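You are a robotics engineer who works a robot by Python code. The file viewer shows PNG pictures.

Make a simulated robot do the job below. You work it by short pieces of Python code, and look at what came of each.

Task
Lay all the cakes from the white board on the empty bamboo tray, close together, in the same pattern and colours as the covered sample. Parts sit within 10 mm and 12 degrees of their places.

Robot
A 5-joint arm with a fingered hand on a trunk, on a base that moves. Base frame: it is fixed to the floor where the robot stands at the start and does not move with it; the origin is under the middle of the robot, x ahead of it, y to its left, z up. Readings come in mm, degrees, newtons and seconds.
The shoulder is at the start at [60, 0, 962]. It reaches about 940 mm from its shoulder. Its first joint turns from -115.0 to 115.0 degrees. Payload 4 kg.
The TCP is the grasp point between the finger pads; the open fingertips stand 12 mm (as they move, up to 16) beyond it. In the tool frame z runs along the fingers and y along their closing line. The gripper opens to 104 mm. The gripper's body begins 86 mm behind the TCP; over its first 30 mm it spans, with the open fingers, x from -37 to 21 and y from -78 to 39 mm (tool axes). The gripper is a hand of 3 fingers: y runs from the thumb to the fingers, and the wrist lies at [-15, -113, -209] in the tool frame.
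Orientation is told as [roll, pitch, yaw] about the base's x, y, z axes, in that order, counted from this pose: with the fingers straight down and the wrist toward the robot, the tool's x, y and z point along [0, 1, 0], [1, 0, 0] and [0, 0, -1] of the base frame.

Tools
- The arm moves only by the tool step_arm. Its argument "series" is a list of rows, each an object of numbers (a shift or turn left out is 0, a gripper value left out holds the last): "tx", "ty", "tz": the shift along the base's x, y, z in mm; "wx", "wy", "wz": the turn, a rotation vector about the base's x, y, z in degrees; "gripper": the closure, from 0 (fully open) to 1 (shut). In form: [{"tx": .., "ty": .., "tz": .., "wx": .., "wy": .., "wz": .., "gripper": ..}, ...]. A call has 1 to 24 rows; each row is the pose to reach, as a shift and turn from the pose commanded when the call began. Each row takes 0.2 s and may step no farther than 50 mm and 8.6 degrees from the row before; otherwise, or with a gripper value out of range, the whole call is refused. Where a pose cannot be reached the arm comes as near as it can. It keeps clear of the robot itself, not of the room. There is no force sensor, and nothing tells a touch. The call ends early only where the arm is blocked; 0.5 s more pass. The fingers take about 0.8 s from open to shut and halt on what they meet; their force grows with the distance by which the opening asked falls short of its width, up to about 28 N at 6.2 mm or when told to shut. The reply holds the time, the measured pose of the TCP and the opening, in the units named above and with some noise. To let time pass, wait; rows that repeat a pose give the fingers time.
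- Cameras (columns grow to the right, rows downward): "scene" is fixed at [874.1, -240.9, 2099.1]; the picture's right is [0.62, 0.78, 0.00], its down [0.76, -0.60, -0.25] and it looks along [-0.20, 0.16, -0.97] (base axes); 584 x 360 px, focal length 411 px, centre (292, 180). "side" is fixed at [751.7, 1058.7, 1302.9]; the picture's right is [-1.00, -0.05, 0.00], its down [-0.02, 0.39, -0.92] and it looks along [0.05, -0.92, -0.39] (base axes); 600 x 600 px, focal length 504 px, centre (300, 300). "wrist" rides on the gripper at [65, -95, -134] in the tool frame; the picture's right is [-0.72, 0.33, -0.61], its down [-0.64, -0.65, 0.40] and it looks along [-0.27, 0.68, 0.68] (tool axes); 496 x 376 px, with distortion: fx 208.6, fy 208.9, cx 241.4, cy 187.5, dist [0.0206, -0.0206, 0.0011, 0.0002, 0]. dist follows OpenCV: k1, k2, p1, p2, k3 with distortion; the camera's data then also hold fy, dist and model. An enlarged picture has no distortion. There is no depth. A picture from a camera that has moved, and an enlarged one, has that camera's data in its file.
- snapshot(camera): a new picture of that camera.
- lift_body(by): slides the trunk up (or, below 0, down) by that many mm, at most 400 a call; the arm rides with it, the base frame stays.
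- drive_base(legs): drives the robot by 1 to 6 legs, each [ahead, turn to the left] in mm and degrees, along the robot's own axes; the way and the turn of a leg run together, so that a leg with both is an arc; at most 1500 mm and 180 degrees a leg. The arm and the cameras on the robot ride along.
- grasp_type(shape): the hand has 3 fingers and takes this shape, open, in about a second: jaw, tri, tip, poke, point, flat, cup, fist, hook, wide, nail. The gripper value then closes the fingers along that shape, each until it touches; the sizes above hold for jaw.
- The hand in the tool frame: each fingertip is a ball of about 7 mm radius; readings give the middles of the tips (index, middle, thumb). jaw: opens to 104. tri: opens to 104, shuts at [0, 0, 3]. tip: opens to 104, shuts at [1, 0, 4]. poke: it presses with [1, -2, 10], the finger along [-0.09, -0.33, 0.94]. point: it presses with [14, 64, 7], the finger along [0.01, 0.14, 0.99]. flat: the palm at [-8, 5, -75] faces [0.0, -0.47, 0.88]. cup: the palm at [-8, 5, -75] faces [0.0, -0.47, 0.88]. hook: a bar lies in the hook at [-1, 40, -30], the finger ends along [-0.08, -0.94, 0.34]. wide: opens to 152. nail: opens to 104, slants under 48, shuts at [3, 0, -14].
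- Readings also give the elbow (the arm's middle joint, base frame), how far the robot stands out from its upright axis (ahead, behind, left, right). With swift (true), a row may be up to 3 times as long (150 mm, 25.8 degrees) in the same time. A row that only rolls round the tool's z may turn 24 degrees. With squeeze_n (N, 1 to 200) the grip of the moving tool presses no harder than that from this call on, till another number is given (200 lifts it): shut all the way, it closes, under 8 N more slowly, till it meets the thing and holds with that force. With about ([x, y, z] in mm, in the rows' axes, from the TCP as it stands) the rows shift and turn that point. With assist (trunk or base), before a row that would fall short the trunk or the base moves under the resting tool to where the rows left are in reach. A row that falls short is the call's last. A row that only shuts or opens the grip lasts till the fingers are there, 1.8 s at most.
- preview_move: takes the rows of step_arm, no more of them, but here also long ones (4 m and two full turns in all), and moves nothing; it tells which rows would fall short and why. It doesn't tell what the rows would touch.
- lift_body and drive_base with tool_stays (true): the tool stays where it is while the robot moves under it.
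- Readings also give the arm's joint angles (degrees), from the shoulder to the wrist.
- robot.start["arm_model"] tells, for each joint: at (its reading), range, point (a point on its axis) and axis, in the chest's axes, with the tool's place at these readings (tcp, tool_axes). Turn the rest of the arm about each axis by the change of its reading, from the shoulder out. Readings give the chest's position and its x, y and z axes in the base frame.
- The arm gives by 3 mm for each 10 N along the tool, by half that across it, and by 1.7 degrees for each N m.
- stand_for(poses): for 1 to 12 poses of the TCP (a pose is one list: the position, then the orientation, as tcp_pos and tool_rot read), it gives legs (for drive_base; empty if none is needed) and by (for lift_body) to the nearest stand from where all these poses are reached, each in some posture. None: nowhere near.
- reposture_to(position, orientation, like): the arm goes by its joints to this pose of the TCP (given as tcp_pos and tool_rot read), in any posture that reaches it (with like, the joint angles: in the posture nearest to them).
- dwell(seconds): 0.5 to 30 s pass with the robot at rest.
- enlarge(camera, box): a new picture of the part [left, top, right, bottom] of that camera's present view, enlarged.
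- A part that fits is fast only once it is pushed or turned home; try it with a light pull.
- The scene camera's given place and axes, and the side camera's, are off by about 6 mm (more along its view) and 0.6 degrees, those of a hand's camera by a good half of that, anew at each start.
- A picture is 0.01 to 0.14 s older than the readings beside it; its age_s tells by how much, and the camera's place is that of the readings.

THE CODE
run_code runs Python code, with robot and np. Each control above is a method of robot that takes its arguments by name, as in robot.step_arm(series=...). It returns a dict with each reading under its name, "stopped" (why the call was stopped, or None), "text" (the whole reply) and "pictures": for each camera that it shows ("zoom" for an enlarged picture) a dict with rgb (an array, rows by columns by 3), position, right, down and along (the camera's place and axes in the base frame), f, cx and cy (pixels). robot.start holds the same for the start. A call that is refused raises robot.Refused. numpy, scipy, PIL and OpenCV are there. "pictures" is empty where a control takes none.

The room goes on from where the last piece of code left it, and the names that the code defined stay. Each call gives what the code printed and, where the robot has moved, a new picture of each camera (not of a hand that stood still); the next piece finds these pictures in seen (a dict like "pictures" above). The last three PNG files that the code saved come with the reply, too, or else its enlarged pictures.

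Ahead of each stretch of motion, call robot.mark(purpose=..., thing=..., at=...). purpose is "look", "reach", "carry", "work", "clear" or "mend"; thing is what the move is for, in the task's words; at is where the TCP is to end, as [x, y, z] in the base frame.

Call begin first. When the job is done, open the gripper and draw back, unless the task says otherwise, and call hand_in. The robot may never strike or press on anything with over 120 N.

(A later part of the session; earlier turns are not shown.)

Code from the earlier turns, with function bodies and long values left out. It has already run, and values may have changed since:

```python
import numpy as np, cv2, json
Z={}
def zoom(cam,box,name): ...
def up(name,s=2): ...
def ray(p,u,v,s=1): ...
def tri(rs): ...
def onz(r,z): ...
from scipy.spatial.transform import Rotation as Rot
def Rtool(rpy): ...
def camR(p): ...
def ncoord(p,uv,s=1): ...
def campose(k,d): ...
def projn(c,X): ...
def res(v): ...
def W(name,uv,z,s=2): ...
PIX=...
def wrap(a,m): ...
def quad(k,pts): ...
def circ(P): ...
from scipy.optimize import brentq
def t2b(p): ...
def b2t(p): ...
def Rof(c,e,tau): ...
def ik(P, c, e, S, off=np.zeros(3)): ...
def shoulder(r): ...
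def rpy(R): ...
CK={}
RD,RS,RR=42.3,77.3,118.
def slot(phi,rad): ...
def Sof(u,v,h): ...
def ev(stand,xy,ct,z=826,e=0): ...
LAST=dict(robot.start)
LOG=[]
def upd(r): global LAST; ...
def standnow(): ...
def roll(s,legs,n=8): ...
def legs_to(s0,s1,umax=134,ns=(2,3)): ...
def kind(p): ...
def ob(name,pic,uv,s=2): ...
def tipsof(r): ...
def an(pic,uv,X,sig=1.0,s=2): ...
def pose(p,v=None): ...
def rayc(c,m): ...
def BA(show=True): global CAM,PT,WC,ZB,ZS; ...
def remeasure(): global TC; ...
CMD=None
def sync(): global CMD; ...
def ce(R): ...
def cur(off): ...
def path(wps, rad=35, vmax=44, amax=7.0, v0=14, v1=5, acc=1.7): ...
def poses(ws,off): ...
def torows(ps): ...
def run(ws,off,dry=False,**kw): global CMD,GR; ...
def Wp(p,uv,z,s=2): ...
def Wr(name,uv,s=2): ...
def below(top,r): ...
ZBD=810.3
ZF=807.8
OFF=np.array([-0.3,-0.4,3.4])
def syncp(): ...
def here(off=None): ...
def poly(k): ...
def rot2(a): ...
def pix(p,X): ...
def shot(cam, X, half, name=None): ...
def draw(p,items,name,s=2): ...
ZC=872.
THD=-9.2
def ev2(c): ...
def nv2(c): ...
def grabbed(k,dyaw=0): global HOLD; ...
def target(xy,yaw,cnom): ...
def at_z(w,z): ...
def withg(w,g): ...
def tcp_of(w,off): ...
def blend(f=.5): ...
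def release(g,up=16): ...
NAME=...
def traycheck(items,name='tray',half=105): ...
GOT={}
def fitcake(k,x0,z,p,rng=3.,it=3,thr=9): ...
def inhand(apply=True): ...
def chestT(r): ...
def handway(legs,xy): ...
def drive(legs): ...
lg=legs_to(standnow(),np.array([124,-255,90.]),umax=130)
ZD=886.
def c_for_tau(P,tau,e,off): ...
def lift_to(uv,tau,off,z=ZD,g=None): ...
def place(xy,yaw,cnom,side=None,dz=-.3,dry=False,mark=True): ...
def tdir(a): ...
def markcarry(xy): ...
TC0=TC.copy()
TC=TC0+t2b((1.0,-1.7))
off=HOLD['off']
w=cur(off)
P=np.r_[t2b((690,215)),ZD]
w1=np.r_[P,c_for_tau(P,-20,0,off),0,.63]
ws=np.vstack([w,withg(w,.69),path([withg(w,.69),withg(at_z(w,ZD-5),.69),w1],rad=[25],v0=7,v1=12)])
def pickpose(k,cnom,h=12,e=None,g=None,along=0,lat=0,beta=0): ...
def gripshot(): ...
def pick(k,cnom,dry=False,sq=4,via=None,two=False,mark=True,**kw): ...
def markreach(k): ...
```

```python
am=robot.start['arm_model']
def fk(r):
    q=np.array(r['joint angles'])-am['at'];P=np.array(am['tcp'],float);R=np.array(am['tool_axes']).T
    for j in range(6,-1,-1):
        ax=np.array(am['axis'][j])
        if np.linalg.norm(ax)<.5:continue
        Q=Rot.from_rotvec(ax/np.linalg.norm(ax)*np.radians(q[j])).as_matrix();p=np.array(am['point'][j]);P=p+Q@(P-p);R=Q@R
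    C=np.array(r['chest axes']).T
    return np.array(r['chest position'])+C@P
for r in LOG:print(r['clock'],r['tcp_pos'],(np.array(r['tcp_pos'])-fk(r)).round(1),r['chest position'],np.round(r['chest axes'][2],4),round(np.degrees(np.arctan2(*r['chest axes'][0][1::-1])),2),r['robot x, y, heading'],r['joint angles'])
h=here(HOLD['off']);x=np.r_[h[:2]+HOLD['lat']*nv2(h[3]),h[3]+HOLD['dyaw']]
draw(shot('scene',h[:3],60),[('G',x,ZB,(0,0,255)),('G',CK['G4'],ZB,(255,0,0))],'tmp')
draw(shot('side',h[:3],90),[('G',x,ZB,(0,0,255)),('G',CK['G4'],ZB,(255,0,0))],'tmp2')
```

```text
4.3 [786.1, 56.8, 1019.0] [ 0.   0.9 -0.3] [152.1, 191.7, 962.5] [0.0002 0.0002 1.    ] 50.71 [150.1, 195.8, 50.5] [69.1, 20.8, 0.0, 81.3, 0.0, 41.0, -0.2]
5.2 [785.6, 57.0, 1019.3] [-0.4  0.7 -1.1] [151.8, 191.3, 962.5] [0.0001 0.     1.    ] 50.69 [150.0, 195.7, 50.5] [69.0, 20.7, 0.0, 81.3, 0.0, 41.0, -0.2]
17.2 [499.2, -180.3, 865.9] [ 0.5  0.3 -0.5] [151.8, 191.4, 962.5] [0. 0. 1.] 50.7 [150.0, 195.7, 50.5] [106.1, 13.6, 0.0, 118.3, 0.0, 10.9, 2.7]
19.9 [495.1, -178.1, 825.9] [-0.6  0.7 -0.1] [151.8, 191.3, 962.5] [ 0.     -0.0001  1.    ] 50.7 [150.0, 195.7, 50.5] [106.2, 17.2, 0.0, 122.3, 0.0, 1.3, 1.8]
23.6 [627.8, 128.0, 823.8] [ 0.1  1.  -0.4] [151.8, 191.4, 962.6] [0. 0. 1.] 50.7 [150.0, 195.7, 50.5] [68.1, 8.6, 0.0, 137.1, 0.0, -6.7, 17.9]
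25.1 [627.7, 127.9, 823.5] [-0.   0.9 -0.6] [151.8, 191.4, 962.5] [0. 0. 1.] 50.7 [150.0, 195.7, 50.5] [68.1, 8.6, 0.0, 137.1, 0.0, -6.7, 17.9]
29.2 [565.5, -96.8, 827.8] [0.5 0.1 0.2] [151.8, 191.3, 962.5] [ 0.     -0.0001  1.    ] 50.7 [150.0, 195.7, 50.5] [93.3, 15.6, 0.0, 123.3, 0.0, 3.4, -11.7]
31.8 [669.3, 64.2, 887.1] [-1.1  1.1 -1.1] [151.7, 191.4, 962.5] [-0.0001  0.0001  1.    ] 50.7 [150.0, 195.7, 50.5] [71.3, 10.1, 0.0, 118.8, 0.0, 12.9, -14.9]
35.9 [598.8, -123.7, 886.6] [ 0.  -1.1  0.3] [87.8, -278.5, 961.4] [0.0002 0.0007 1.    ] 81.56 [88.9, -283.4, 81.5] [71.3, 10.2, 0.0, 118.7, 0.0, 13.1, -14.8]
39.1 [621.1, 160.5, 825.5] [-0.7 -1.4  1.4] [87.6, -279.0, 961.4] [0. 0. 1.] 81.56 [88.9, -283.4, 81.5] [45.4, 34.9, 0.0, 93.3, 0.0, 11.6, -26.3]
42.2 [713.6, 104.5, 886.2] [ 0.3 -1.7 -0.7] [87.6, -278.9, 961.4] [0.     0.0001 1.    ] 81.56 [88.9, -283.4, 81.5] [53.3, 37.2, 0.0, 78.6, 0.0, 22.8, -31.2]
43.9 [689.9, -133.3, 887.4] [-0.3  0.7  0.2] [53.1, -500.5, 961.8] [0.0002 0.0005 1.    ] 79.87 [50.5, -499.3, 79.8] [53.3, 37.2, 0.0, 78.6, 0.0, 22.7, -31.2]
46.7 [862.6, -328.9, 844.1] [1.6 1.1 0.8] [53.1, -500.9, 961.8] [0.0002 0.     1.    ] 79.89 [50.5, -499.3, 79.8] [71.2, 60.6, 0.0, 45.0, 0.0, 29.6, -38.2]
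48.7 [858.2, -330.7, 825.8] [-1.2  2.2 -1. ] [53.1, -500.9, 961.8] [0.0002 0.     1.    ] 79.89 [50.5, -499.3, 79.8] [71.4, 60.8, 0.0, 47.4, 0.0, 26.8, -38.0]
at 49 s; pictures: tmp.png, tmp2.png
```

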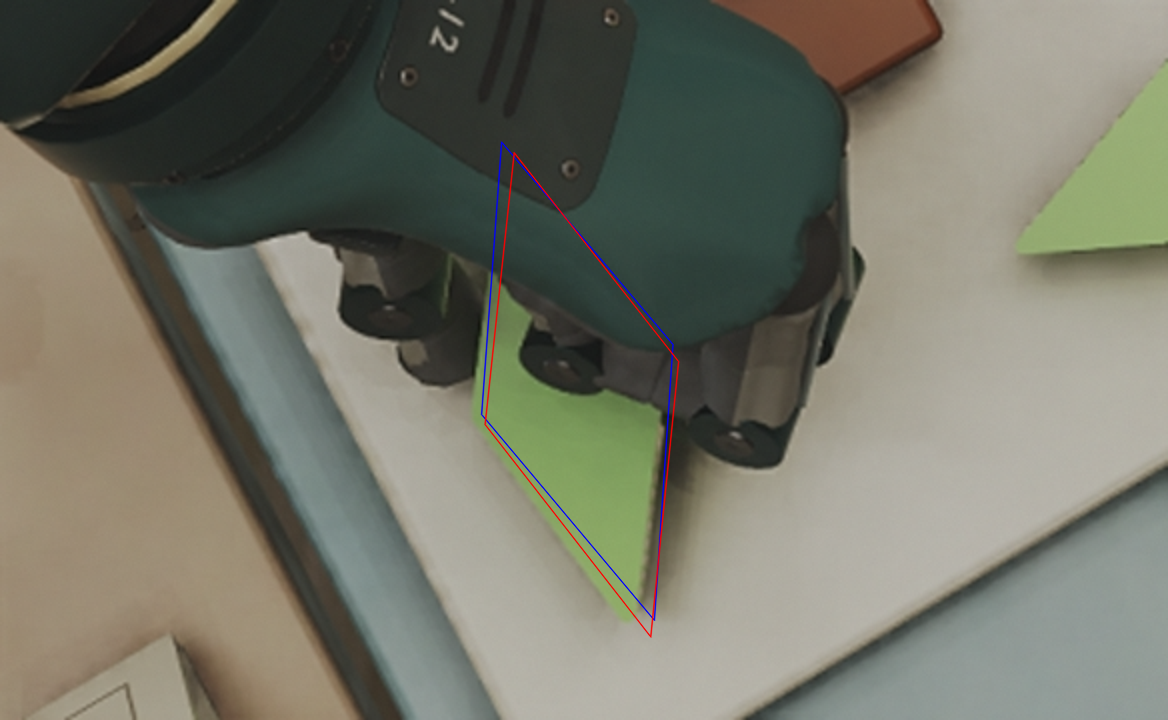

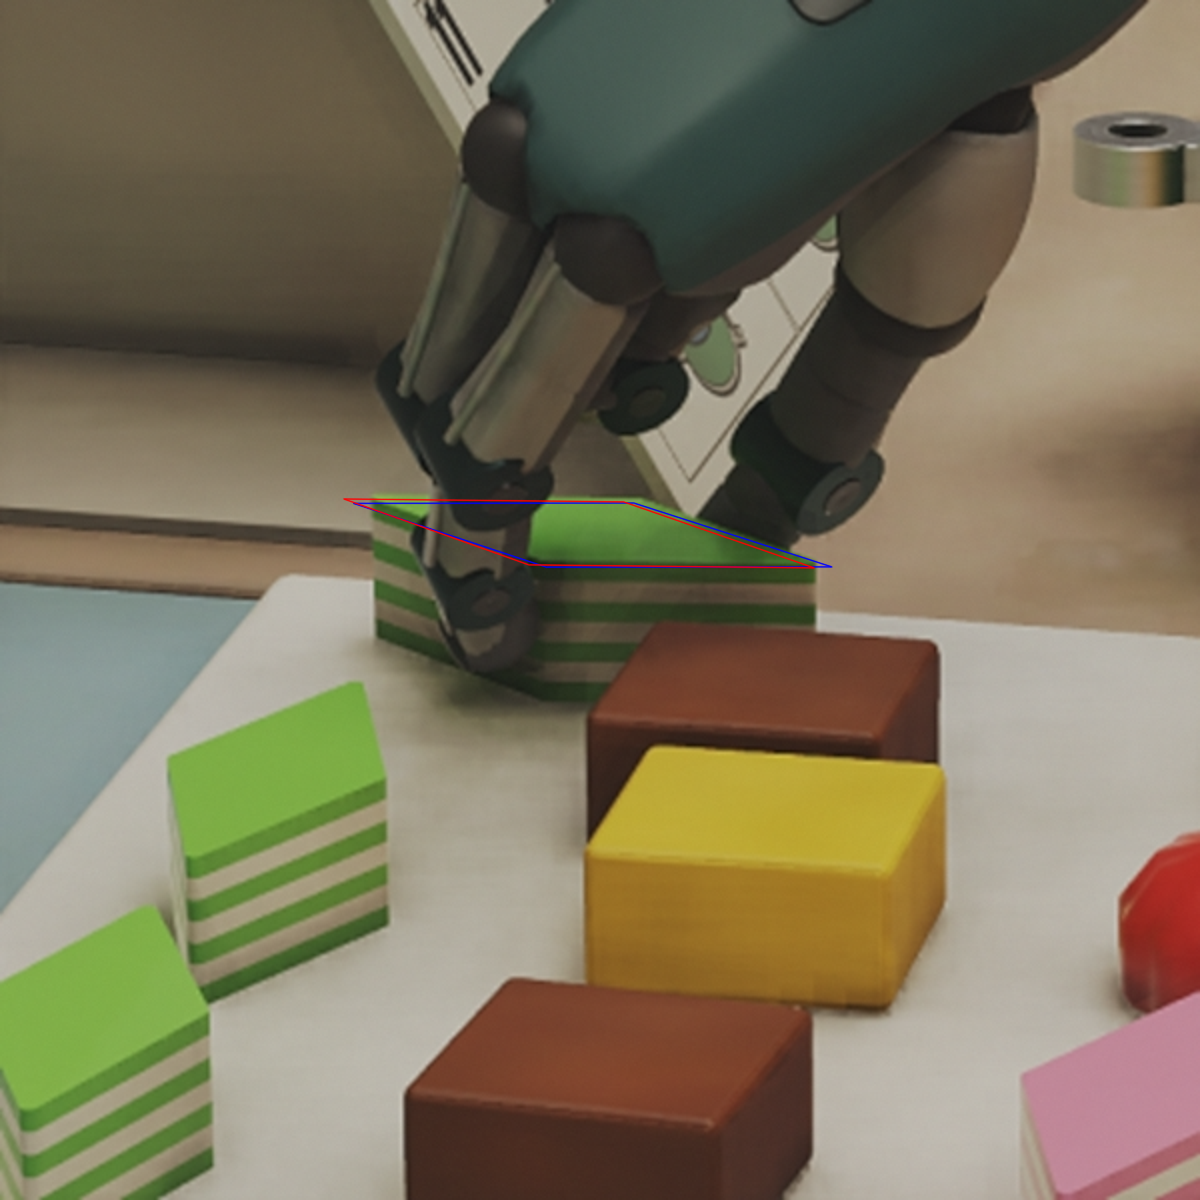

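```python
import re,ast
def internal(n=3):
    out=[]
    for s in (np.arange(n)-(n-1)/2)/n:
        t=robot.preview_move(series=[dict(tx=float(s),ty=float(s),tz=float(s))])['text']
        tp=np.array(ast.literal_eval(re.search(r'\[\[.*\]\]',t).group(0)))
        out.append((tp-np.array(LAST['fingertips'])@CMD[1].T).mean(0)-s)
    return np.mean(out,0)
def rlz(e):
    d=CMD[0]-shoulder(LAST);a=np.degrees(np.arctan2(d[1],d[0]));return (np.r_[e[:2]@ev2(a),e[:2]@nv2(a),e[2]]).round(1)
I=internal();print('internal',I.round(1),'mine',CMD[0].round(1),'measured',LAST['tcp_pos'],rlz(np.array(LAST['tcp_pos'])-I))
p=shot('scene',h[:3],60);print(pix(p,tipsof(LAST))*2)
f=fitcake('G',CK['G4'],ZB,p,rng=4,it=4);print(f,CK['G4'])
print((f[0][:2]-h[:2])@nv2(h[3]),(f[0][:2]-h[:2])@ev2(h[3]),f[0][2]-h[3],HOLD)
```

```text
internal [ 859.4 -333.   825.7] mine [ 860.2 -331.7  825.8] measured [858.2, -330.7, 825.8] [-0.9  2.4  0.1]
[[707.93373793 394.96645175]
 [557.72205641 255.88319556]
 [457.02836169 325.69205688]]
(array([ 861.1138023 , -335.18161713,  -22.88270994]), [14, 0, 8, 16], 0.46) [ 862.91983735 -334.3442125   -21.62302014]
-3.8819601658481324 -0.7223992234184292 -60.782709935881655 {'k': 'G4', 'off': array([0.25, 0.2 , 3.85]), 'lat': np.float64(-2.4884093279527306), 'along': 1.2171195559493297, 'dyaw': np.float64(-57.48371404514309), 'h': np.float64(11.926937486425231), 'e': np.float64(1.0500010044683281), 'dist': 41.900596654463044, 'tau': -25.700000000000003}
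at 49 s; pictures: scene, wrist, side, 084_zoom.png
```

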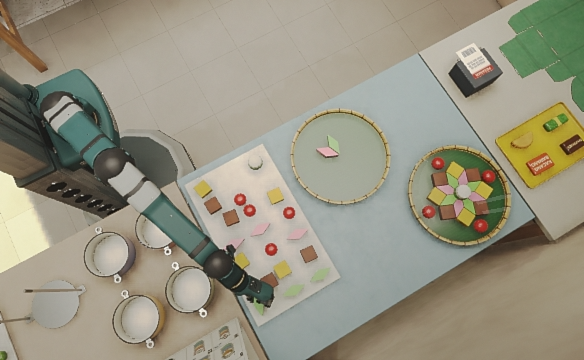

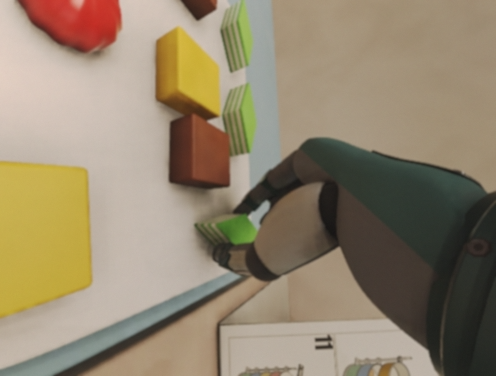

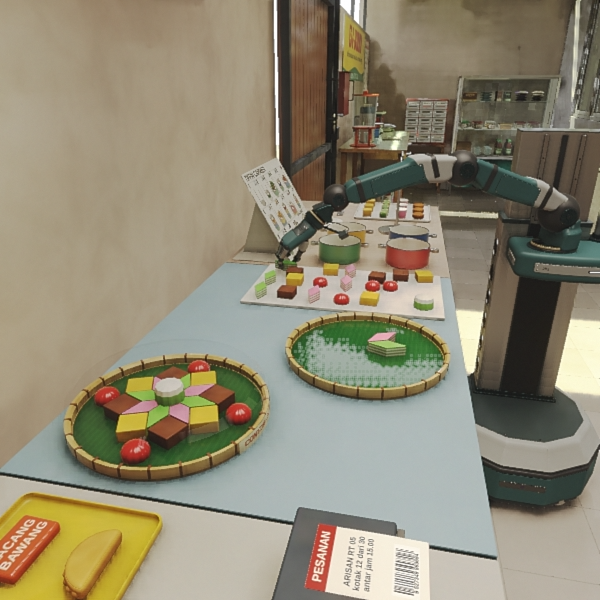

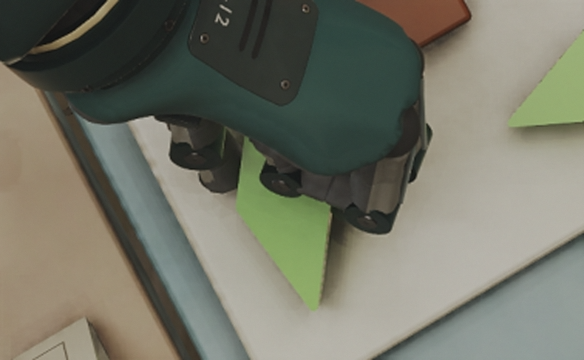

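```python
p=zoom('wrist',[130,0,330,200],'w3')
draw(p,[(k,CK[k],ZB if k[0] in'PG' else ZB-2,(0,0,255)) for k in('B3','Y4','G3','G2')]+[(k,CK[k],ZBD,(255,255,255)) for k in('B3','Y4','G3','G2')],'tmp',3)
p=shot('side',np.r_[CK['Y4'][:2],ZB-10],70);draw(p,[(k,CK[k],ZB if k[0] in'PG' else ZB-2,(0,0,255)) for k in('B3','Y4','G3','G2','B4')]+[(k,CK[k],ZBD,(255,255,255)) for k in('B3','Y4','G3','G2','B4')],'tmp2',2)
```

```text
w3 (375, 496, 3) {'position': array([ 710.5, -299.6,  916.1]), 'right': array([ 0.4795, -0.109 ,  0.8707]), 'down': array([-0.0501, -0.994 , -0.0968]), 'along': array([ 0.8761,  0.0028, -0.4821]), 'f': 389.5, 'cx': 269.6, 'cy': 351.7, 'age_s': 0.103}
at 49 s; pictures: w3.png, tmp.png, tmp2.png
```

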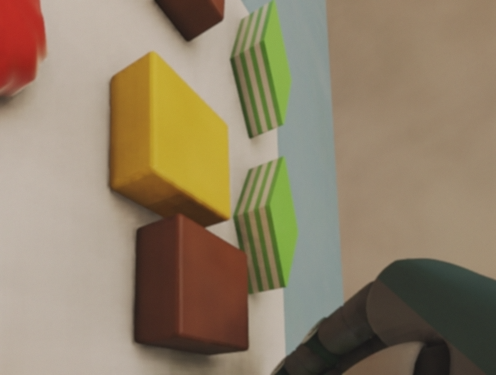

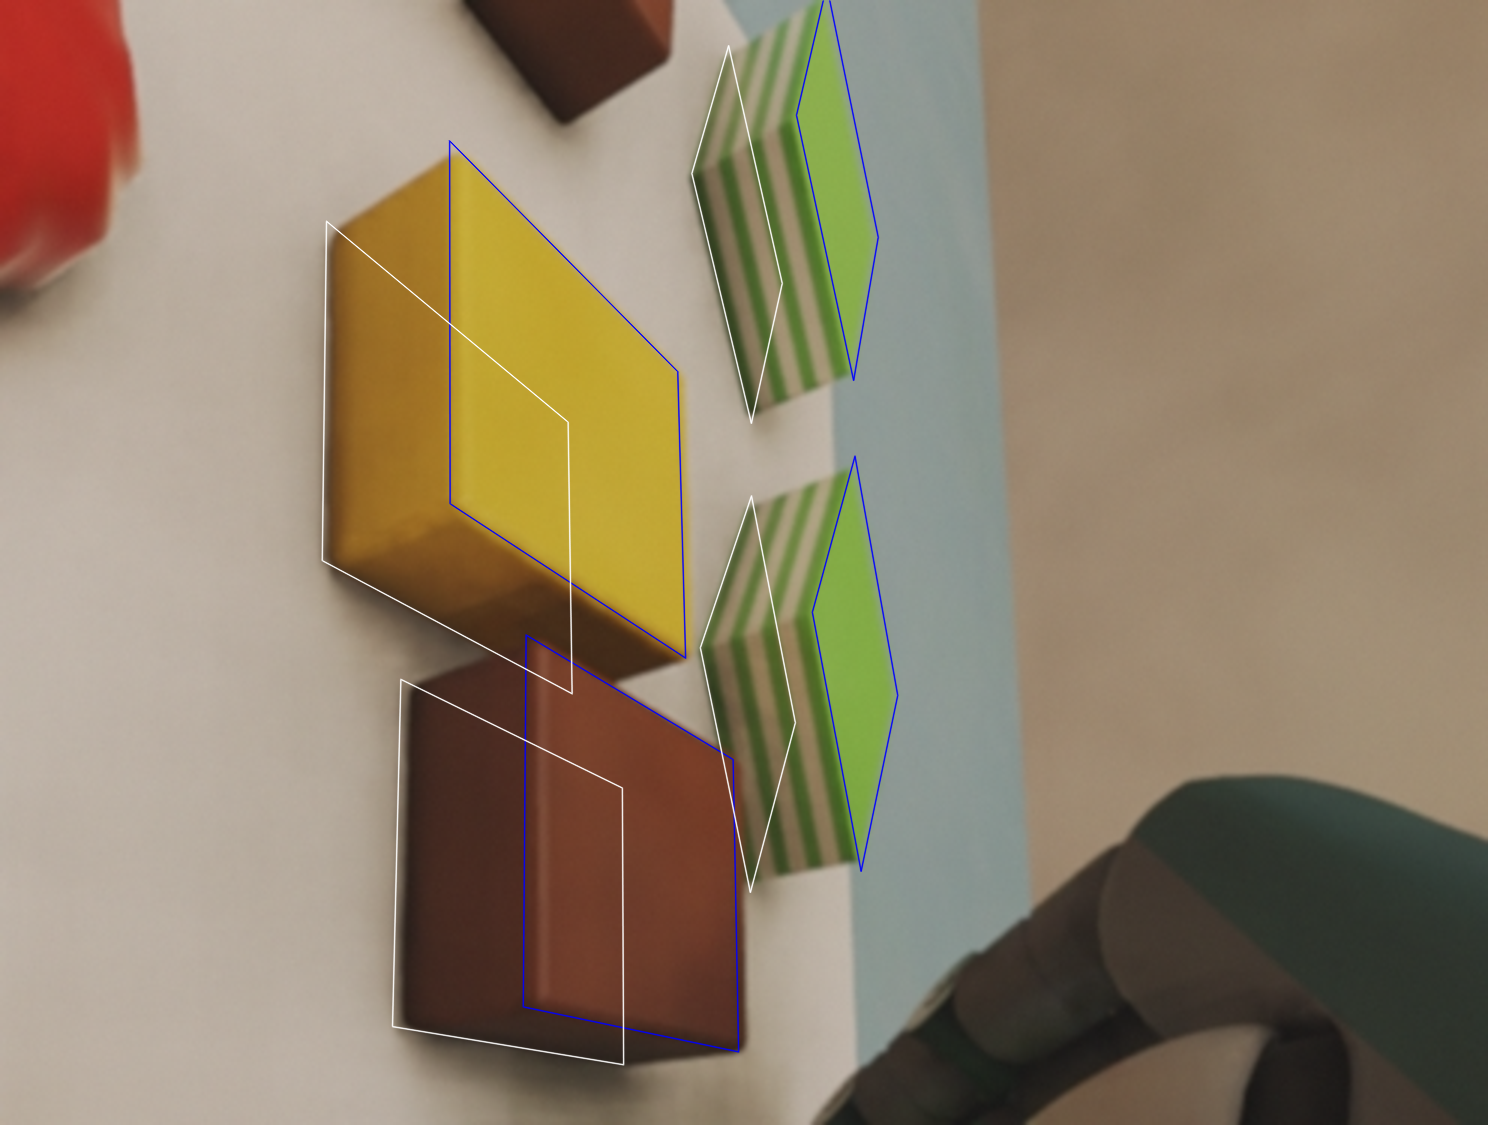

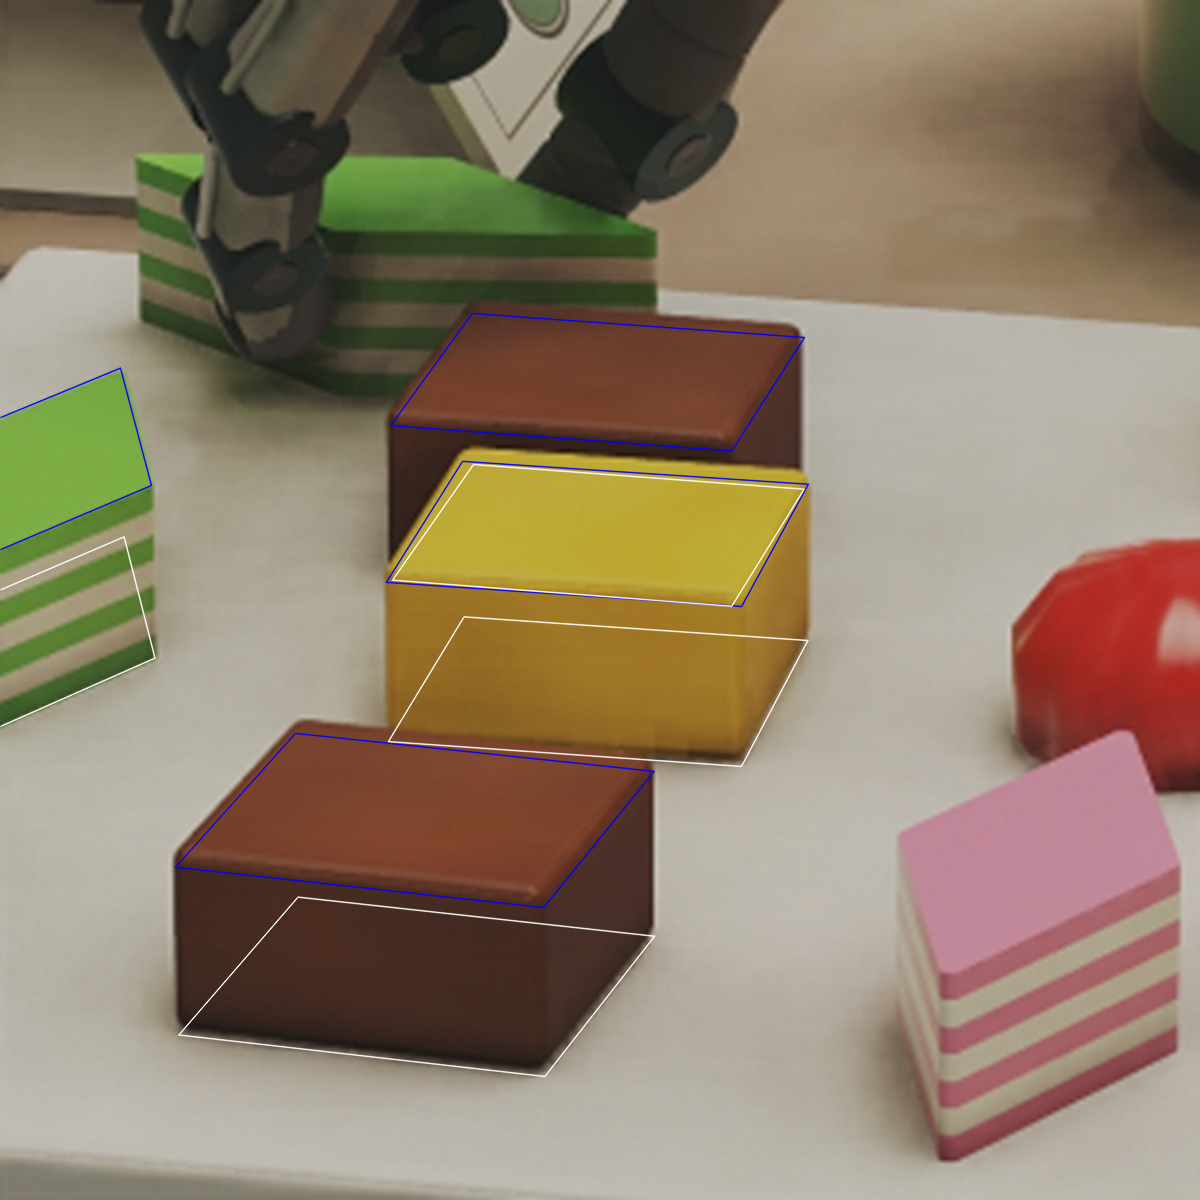

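```python
for k,(n,pts) in PIX.items():
    if k[0] in'YB':
        c,a,l=quad(k,[W(n,p,ZB-.5) for p in pts]);f=fitcake(k,np.r_[c,a],ZB-.2,Z[n]);CK[k]=(f[0]+np.r_[c,a])/2
HOLD['lat']=-3.9;HOLD['dyaw']=-60.5
CMD[0]=I.copy()
def blend(f=.5):
    d=Rot.from_matrix(Rtool(LAST['tool_rot'])@CMD[1].T).as_rotvec();CMD[1]=Rot.from_rotvec(f*d).as_matrix()@CMD[1]
def drive(legs):
    p0,Ra=chestT(LAST);r=upd(robot.drive_base(legs=legs));p1,Rb=chestT(r);D=Rb@Ra.T
    CMD[0]=p1+D@(CMD[0]-p0);CMD[1]=D@CMD[1]
    if r['stopped']:raise RuntimeError(r['text'])
    old=CMD[0].copy();CMD[0]=internal(2)
    print('drove',legs,'stand',standnow().round(1),'resync',(CMD[0]-old).round(1),'err',rlz(np.array(r['tcp_pos'])-CMD[0]),'w',r['grip_width'],'t',r['clock'])
def along_table(v1,u1=129):
    # one arc that ends on the line u1 at v1
    s=standnow();d=np.array([u1-s[0],v1-s[1]]);L=np.linalg.norm(d)*np.sign(d[1])
    ch=np.degrees(np.arctan2(*(d*np.sign(d[1]))[::-1]));T=np.clip(wrap(ch-s[2],360)*1.0+(90-s[2])*.5,-4,4)
    return [[round(float(L),1),round(float(T),1)]]
def setdown(xy,yaw,cnom,side,dz=-.2,mark=True,dry=False):
    global GOAL
    off=HOLD['off'];w0=cur(off);GOAL=target(xy,yaw,cnom);wa=GOAL.copy();wa[:2]+=side;wa[2]+=dz
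    wp=[w0];rad=[]
    if w0[2]<ZC-15:wp.append(at_z(w0,ZC+8));rad.append(28)
    wp+=[at_z(wa,ZC),wa];rad.append(26)
    ws=path(wp,rad=rad,v0=9 if w0[2]<ZC-15 else 14,v1=1.5)
    if dry:return run(ws,off,dry=True)
    if mark:markcarry(xy)
    run(ws,off);print('tilt change',round(rpy(Rtool(LAST['tool_rot']))[0]-HOLD['tau'],1),'err rlz',rlz(np.array(LAST['tcp_pos'])-CMD[0]))
def held(zt=None,show=True):
    # where the held cake is by the readings, and by the scene camera
    k=HOLD['k'];h=here(HOLD['off']);x=np.r_[h[:2]+HOLD['lat']*nv2(h[3]),h[3]+HOLD['dyaw']];zt=ZS if zt is None else zt
    p=shot('scene',np.r_[x[:2],zt],65);f=fitcake(k,x,zt,p,rng=3.5,it=3)
    if f is not None:
        d=f[0]-x;print('scene minus readings: along %.1f lat %.1f turn %.1f'%(d[:2]@ev2(h[3]),d[:2]@nv2(h[3]),d[2]),f[1:])
    if show:
        draw(p,[(k,x,zt,(0,0,255))],'held_s',1);draw(shot('wrist',h[:3],50),[(k,x,zt,(0,0,255))],'held_w',2)
    return x,f
markcarry(slot(0,RD))
lift_to((760,-110),-22,HOLD['off'])
lg=along_table(-190);print(lg,roll(standnow(),lg)[-1],handway(lg,cur(HOLD['off'])[:2]))
drive(lg)
setdown(slot(0,RD),0,60,4*tdir(0),mark=False)
x,f=held()
```

```text
rows 8 d 581..669 j1 -71..-62 tau end -22.0 | err [1.3 0.8 0.1] [-0.  -0.1 -0. ] w 23.9 tips [-0.1, 19.7, 3.2] [0.3, -21.2, 2.4] t 50.8
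[[296.1, 2.1]] [ 131.90914114 -189.96700714   91.18681006] [[757, -30], [754, 49], [750, 129], [745, 209]]
drove [[296.1, 2.1]] stand [ 130.  -192.9   91.2] resync [ 3.8  1.  -0.6] err [ 0.2 -0.   0.1] w 23.9 t 52.8
rows 10 d 543..580 j1 -61..-55 tau end -20.2 | err [ 0.5 -0.4  0.4] [-0.   0.  -0.2] w 22.8 tips [-0.1, 19.7, 3.2] [-1.1, -20.6, 3.0] t 55.3
tilt change 5.5 err rlz [ 0.3 -0.6  0.4]
scene minus readings: along -1.2 lat -0.6 turn 2.0 ([15, 7, 16, 16], 0.03)
at 55 s; pictures: scene, wrist, side, held_s.png, held_w.png
```

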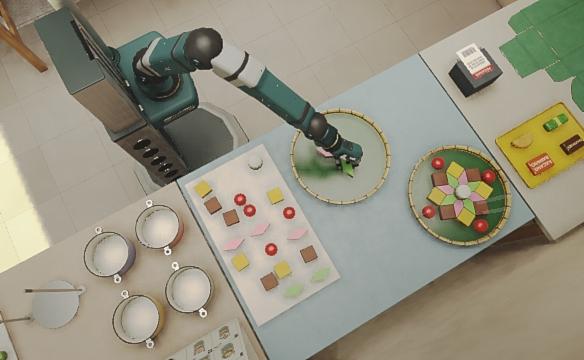

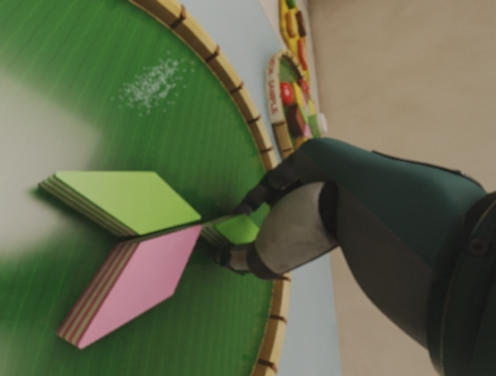

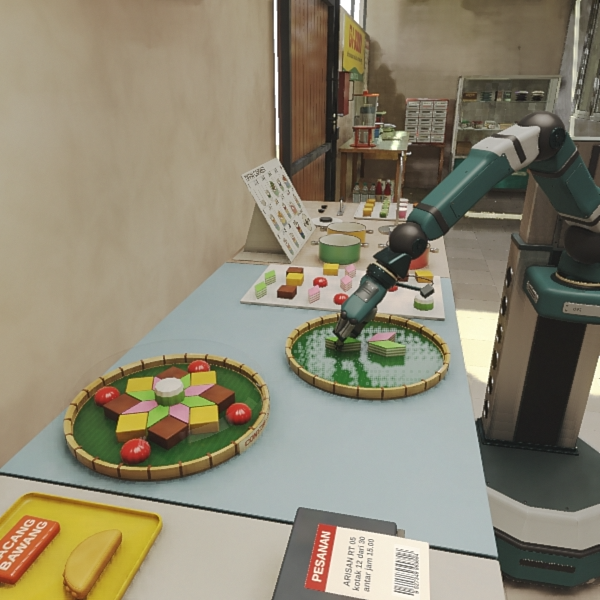

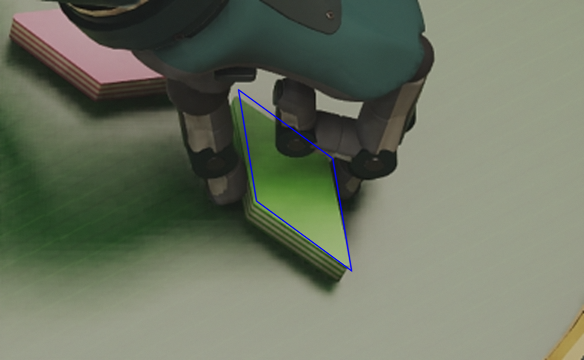

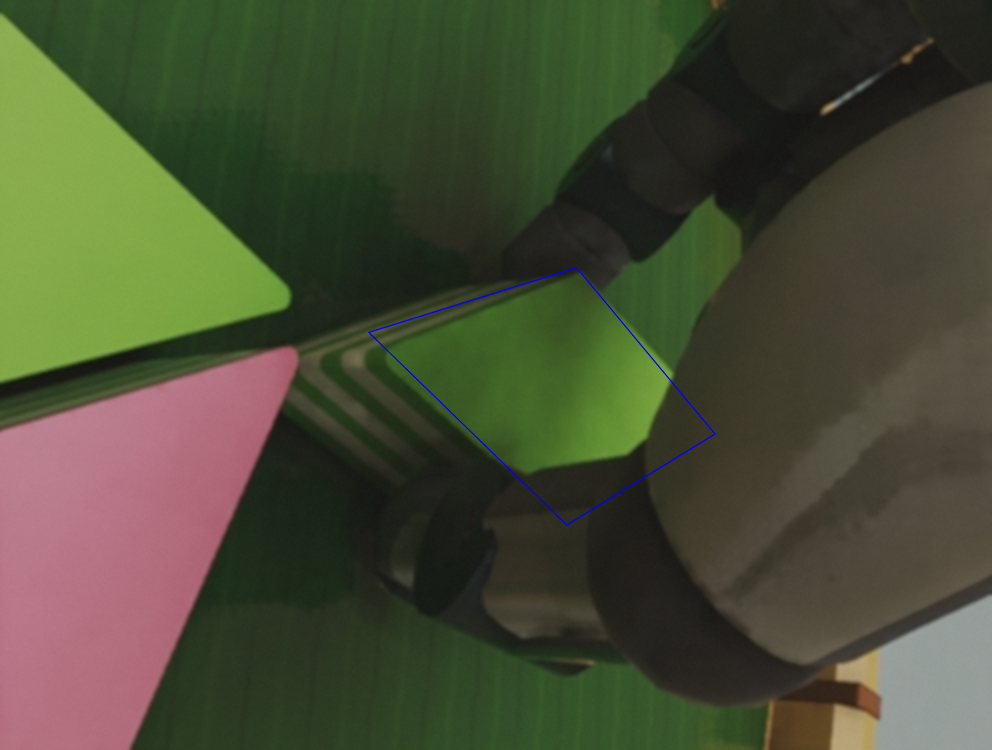

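```python
def drive(legs):
    r=upd(robot.drive_base(legs=legs))
    if r['stopped']:raise RuntimeError(r['text'])
    sync();print('drove',legs,'stand',standnow().round(1),'w',r['grip_width'],'t',r['clock'])
def corr_goal(x,xy,yaw):
    # hand pose that brings the held cake from x to (xy, yaw)
    off=HOLD['off'];w=cur(off);h=here(off);m=180 if HOLD['k'][0] in'PG' else 90
    da=wrap(yaw+THD-x[2],m);hp=np.array(xy)-rot2(da)@(x[:2]-h[:2])
    w[:2]+=hp-h[:2];w[3]+=da;return w
def slide_release(w1,g,then=None):
    off=HOLD['off'];w0=cur(off)
    ws=path([w0,w1],v0=4,v1=1.5)
    robot.mark(purpose='carry',thing=NAME[HOLD['k'][0]],at=tcp_of(w1,off))
    ws=np.vstack([ws,withg(w1,g)])
    run(ws,off)
    robot.mark(purpose='clear',thing=NAME[HOLD['k'][0]],at=tcp_of(at_z(w1,ZC),off))
def gripshot():
    k=HOLD['k'];h=here(HOLD['off']);shot('wrist',h[:3],50,'grip')
    draw(Z['grip'],[(k,np.r_[h[:2]+HOLD['lat']*nv2(h[3]),h[3]+HOLD['dyaw']],{'R':ZBD+5,'W':ZBD+26}.get(k[0],ZB),(0,0,255))],'grip',2)
def traycheck(items,name='tray',half=105):
    p=shot('scene',np.r_[TC,ZS],half,name);out=[]
    for k,phi in items:
        x0=np.r_[slot(phi,RD if k[0] in'PG' else RS),phi+THD+(0 if k[0] in'PG' else 45)]
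        f=fitcake(k,x0,ZS,p,rng=4.5,it=4);out.append((k,x0,ZS,(0,0,255)))
        if f is None:print(k,phi,'not seen');continue
        d=f[0]-x0;GOT[phi]=f[0];print(k,phi,'radial %.1f tangential %.1f turn %.1f'%(d[:2]@ev2(phi+THD),d[:2]@nv2(phi+THD),d[2]),f[1])
    draw(p,out,name)
LAID=[('P',225),('G',180),('G',0)]
slide_release(corr_goal(f[0],slot(0,RD),0),.68)
pick('P2',25,beta=6,h=12.5,e=1.5,g=.61)
traycheck(LAID)
for v in(250,280,310,350):print(v,ev((129,v,90),slot(45,RD),-16.5))
```

```text
rows 4 d 543..544 j1 -55..-55 tau end -18.3 | err [-1.3  0.1 -0.6] [ 0.  -0.2  0. ] w 29.8 tips [0.0, 24.1, 5.1] [0.2, -25.6, 3.7] t 57.2
rows 17 d 544..559 j1 -79..-55 tau end -10.1 | err [-1.1 -0.8  1.1] [-0.1  0.2 -0.1] w 27.5 tips [1.0, 19.7, 4.2] [-0.5, -20.9, 3.7] t 61.8
{'k': 'P2', 'off': array([ 0.2, -0.1,  4. ]), 'lat': np.float64(-0.0), 'along': np.float64(1.0), 'dyaw': np.float64(61.6), 'h': np.float64(13.0), 'e': np.float64(1.4), 'dist': np.float64(40.6), 'tau': np.float64(-10.1)}
P 225 radial 0.2 tangential 0.5 turn -0.5 [16, 16, 16, 16]
G 180 radial -0.4 tangential -0.5 turn -0.6 [16, 16, 16, 16]
G 0 radial -1.0 tangential -0.2 turn 0.5 [16, 16, 16, 16]
250 {'tau': 8.9, 'j1': np.float64(-94.9), 'd': 416}
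280 {'tau': 6.5, 'j1': np.float64(-97.9), 'd': 421}
310 {'tau': 4.3, 'j1': np.float64(-100.9), 'd': 427}
350 {'tau': 1.4, 'j1': np.float64(-104.7), 'd': 437}
at 62 s; pictures: scene, wrist, side, grip.png, tray.png
```

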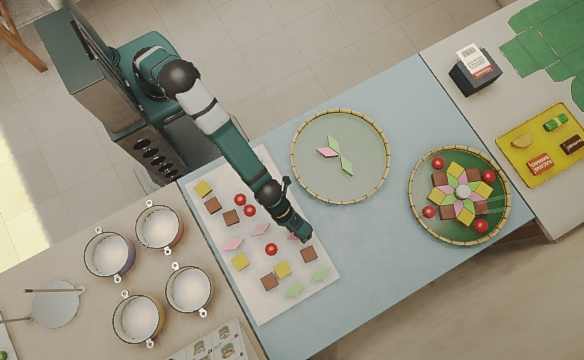

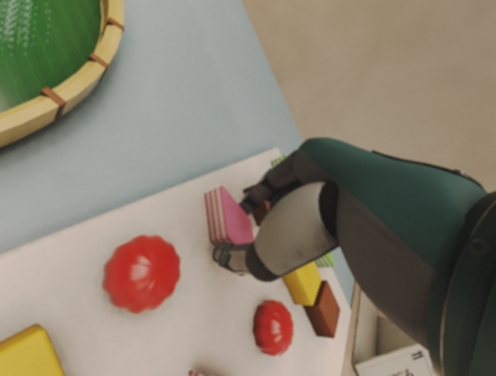

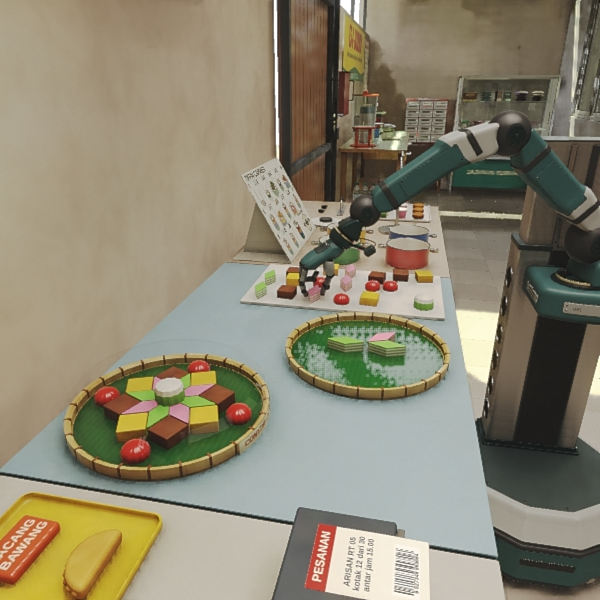

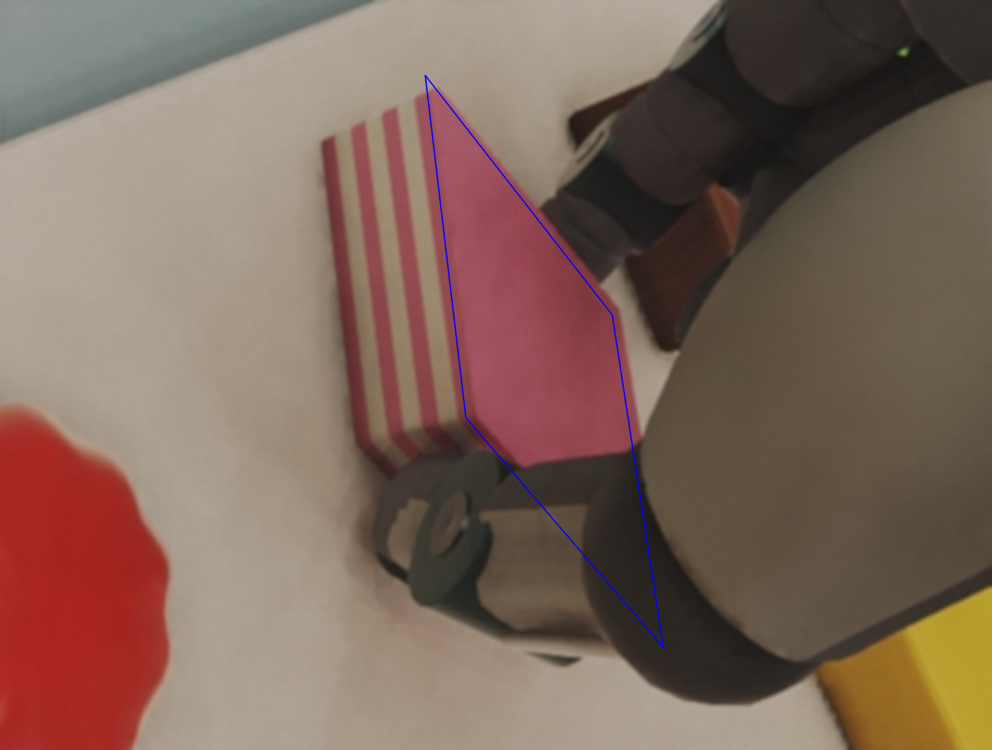

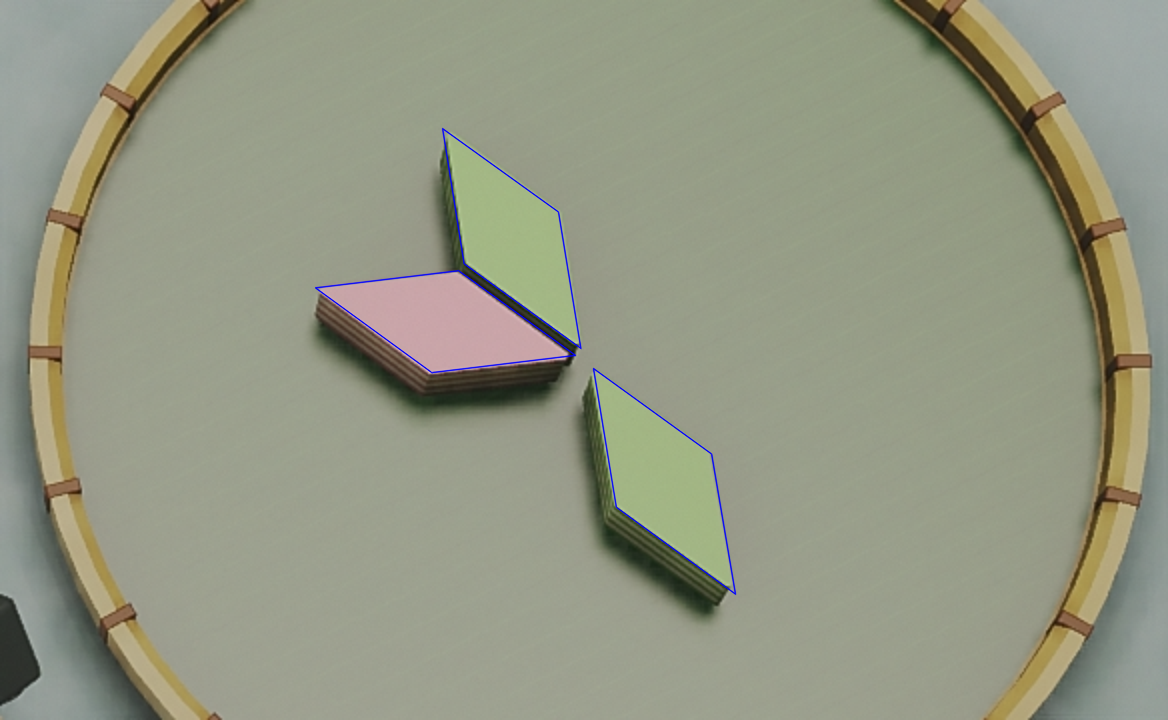

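```python
markcarry(slot(45,RD))
lift_to((725,-70),-4,HOLD['off'])
lg=along_table(272);print(lg,roll(standnow(),lg)[-1],handway(lg,cur(HOLD['off'])[:2]))
drive(lg)
setdown(slot(45,RD),45,-16.5,6*tdir(100),mark=False)
x,f=held()
draw(shot('side',np.r_[x[:2],ZS],65),[('P',x,ZS,(0,0,255)),('P',x,ZF,(255,255,255))],'held_d',1)
```

```text
rows 7 d 500..560 j1 -86..-79 tau end -4.0 | err [-1.3 -0.1  1.7] [-0.1 -0.2 -0.2] w 27.4 tips [1.0, 19.7, 4.2] [-0.5, -20.9, 3.7] t 63.7
[[464.8, -1.7]] [127.02976357 271.97743127  89.51574997] [[724, 42], [724, 154], [724, 265], [725, 377]]
drove [[464.8, -1.7]] stand [128.7 266.1  89.6] w 25.8 t 66.5
rows 11 d 410..488 j1 -96..-87 tau end 8.4 | err [0.5 0.2 2.3] [-0.1  0.   0.3] w 25.7 tips [-0.8, 20.2, 4.1] [-0.5, -20.9, 3.7] t 69.0
tilt change 18.4 err rlz [0.4 0.3 2.3]
at 69 s; pictures: scene, wrist, side, held_s.png, held_w.png, held_d.png
```

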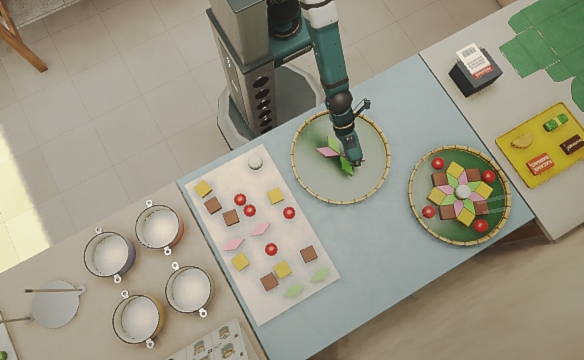

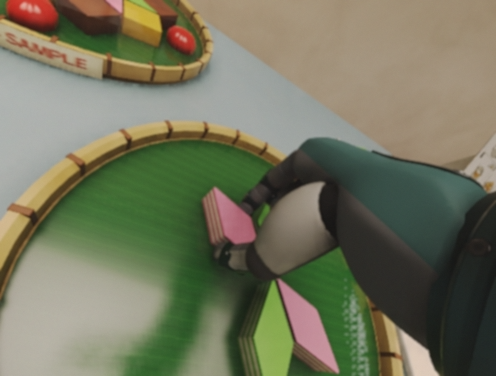

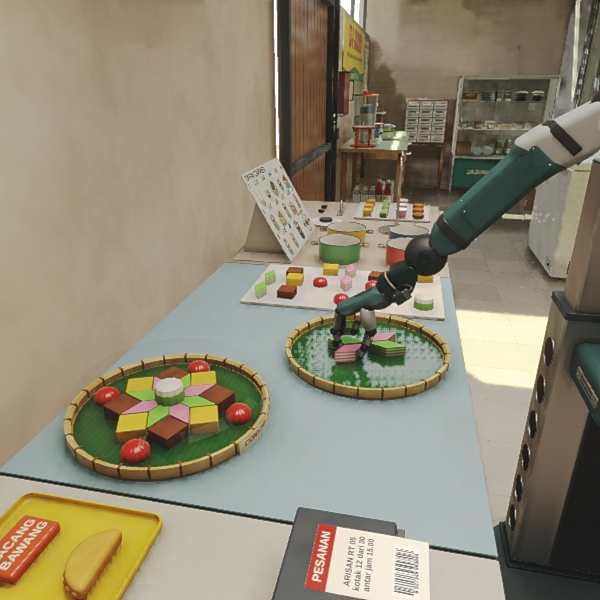

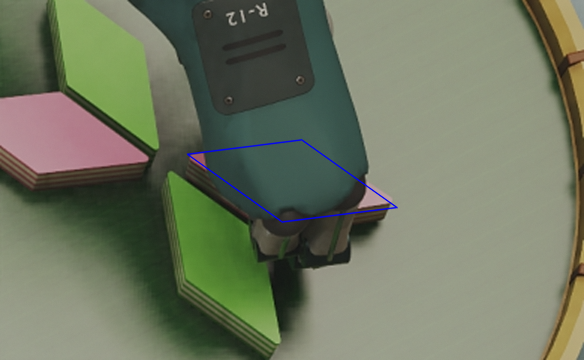

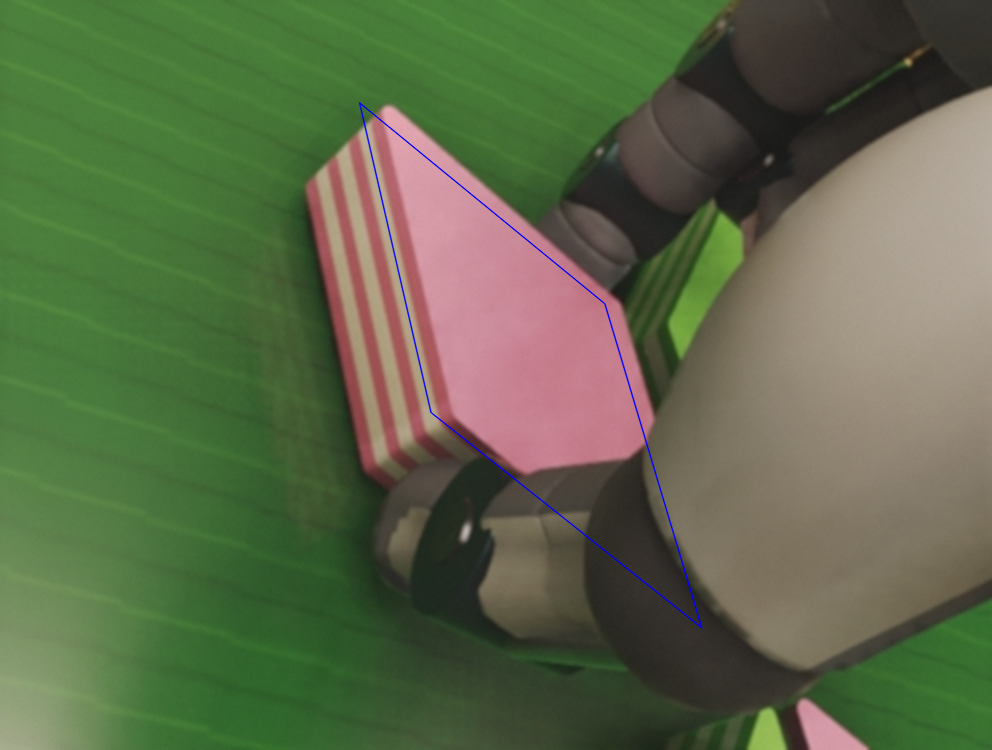

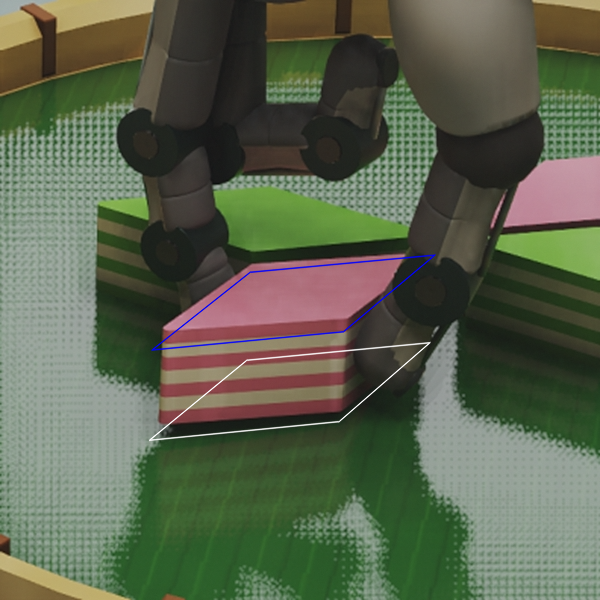

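```python
def corr_goal(x,xy,yaw):
    off=HOLD['off'];w=cur(off);h=here(off);m=180 if HOLD['k'][0] in'PG' else 90
    da=wrap(yaw+THD-x[2],m) if yaw is not None else 0;hp=np.array(xy)-rot2(da)@(x[:2]-h[:2])
    w[:2]+=hp-h[:2];w[3]+=da;w[2]+=np.clip(ZF+HOLD['h']-.2-h[2],-3,1);return w
slide_release(corr_goal(x,slot(45,RD),45),.68);LAID.append(('P',45))
lift_to((720,330),0,OFF,g=.61)
for v in(-60,-100,-130,-160):
    s=(130,v,90);print(v,ev(s,CK['G2'][:2],31.3),ev(s,CK['G3'][:2],25.3),ev(s,slot(270,RD),27.5),ev(s,slot(90,RD),27.5))
for v in(-100,-50,0,50):
    s=(130,v,90);print(v,ev(s,CK['P3'][:2],-17.9),ev(s,CK['P4'][:2],-23.1),ev(s,slot(135,RD),22.5),ev(s,slot(315,RD),22.5))
```

```text
rows 4 d 411..411 j1 -96..-96 tau end 8.1 | err [-1.3  0.7  2.3] [ 0.1 -0.1 -0. ] w 32.0 tips [0.0, 24.4, 3.9] [0.0, -24.2, 3.4] t 70.6
rows 6 d 413..491 j1 -96..-91 tau end 0.0 | err [ 1.7  0.8 -0. ] [ 0.1  0.2 -0.1] w 38.6 tips [0.2, 27.4, 4.2] [0.3, -27.6, 3.4] t 72.2
-60 {'tau': -25.7, 'j1': np.float64(-88.6), 'd': 659} {'tau': -26.4, 'j1': np.float64(-95.3), 'd': 662} {'tau': -4.0, 'j1': np.float64(-67.8), 'd': 438} {'tau': 1.4, 'j1': np.float64(-60.6), 'd': 475}
-100 {'tau': -22.8, 'j1': np.float64(-85.9), 'd': 666} {'tau': -23.5, 'j1': np.float64(-92.6), 'd': 664} {'tau': -1.3, 'j1': np.float64(-64.3), 'd': 454} {'tau': 3.8, 'j1': np.float64(-57.5), 'd': 494}
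-130 {'tau': -20.8, 'j1': np.float64(-83.9), 'd': 672} {'tau': -21.4, 'j1': np.float64(-90.5), 'd': 667} {'tau': 0.5, 'j1': np.float64(-61.8), 'd': 468} {'tau': 5.4, 'j1': np.float64(-55.3), 'd': 510}
-160 {'tau': -18.8, 'j1': np.float64(-81.9), 'd': 679} {'tau': -19.4, 'j1': np.float64(-88.5), 'd': 670} {'tau': 2.3, 'j1': np.float64(-59.4), 'd': 482} {'tau': 7.1, 'j1': np.float64(-53.2), 'd': 526}
-100 {'tau': 8.7, 'j1': np.float64(-96.6), 'd': 469} {'tau': 6.0, 'j1': np.float64(-105.2), 'd': 486} {'tau': 7.8, 'j1': np.float64(-57.3), 'd': 459} {'tau': 2.0, 'j1': np.float64(-64.8), 'd': 485}
-50 {'tau': 5.2, 'j1': np.float64(-101.1), 'd': 479} {'tau': 2.8, 'j1': np.float64(-109.4), 'd': 503} {'tau': 4.6, 'j1': np.float64(-61.4), 'd': 435} {'tau': -1.1, 'j1': np.float64(-69.0), 'd': 466}
0 {'tau': 1.8, 'j1': np.float64(-105.5), 'd': 492} {'tau': -0.3, 'j1': np.float64(-113.4), 'd': 521} {'tau': 1.2, 'j1': np.float64(-65.9), 'd': 415} {'tau': -4.5, 'j1': np.float64(-73.4), 'd': 449}
50 {'tau': -1.3, 'j1': np.float64(-109.7), 'd': 507} {'tau': -3.1, 'j1': np.float64(-117.2), 'd': 542} {'tau': -2.4, 'j1': np.float64(-70.7), 'd': 396} {'tau': -8.1, 'j1': np.float64(-78.1), 'd': 435}
at 72 s; pictures: scene, wrist, side
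```

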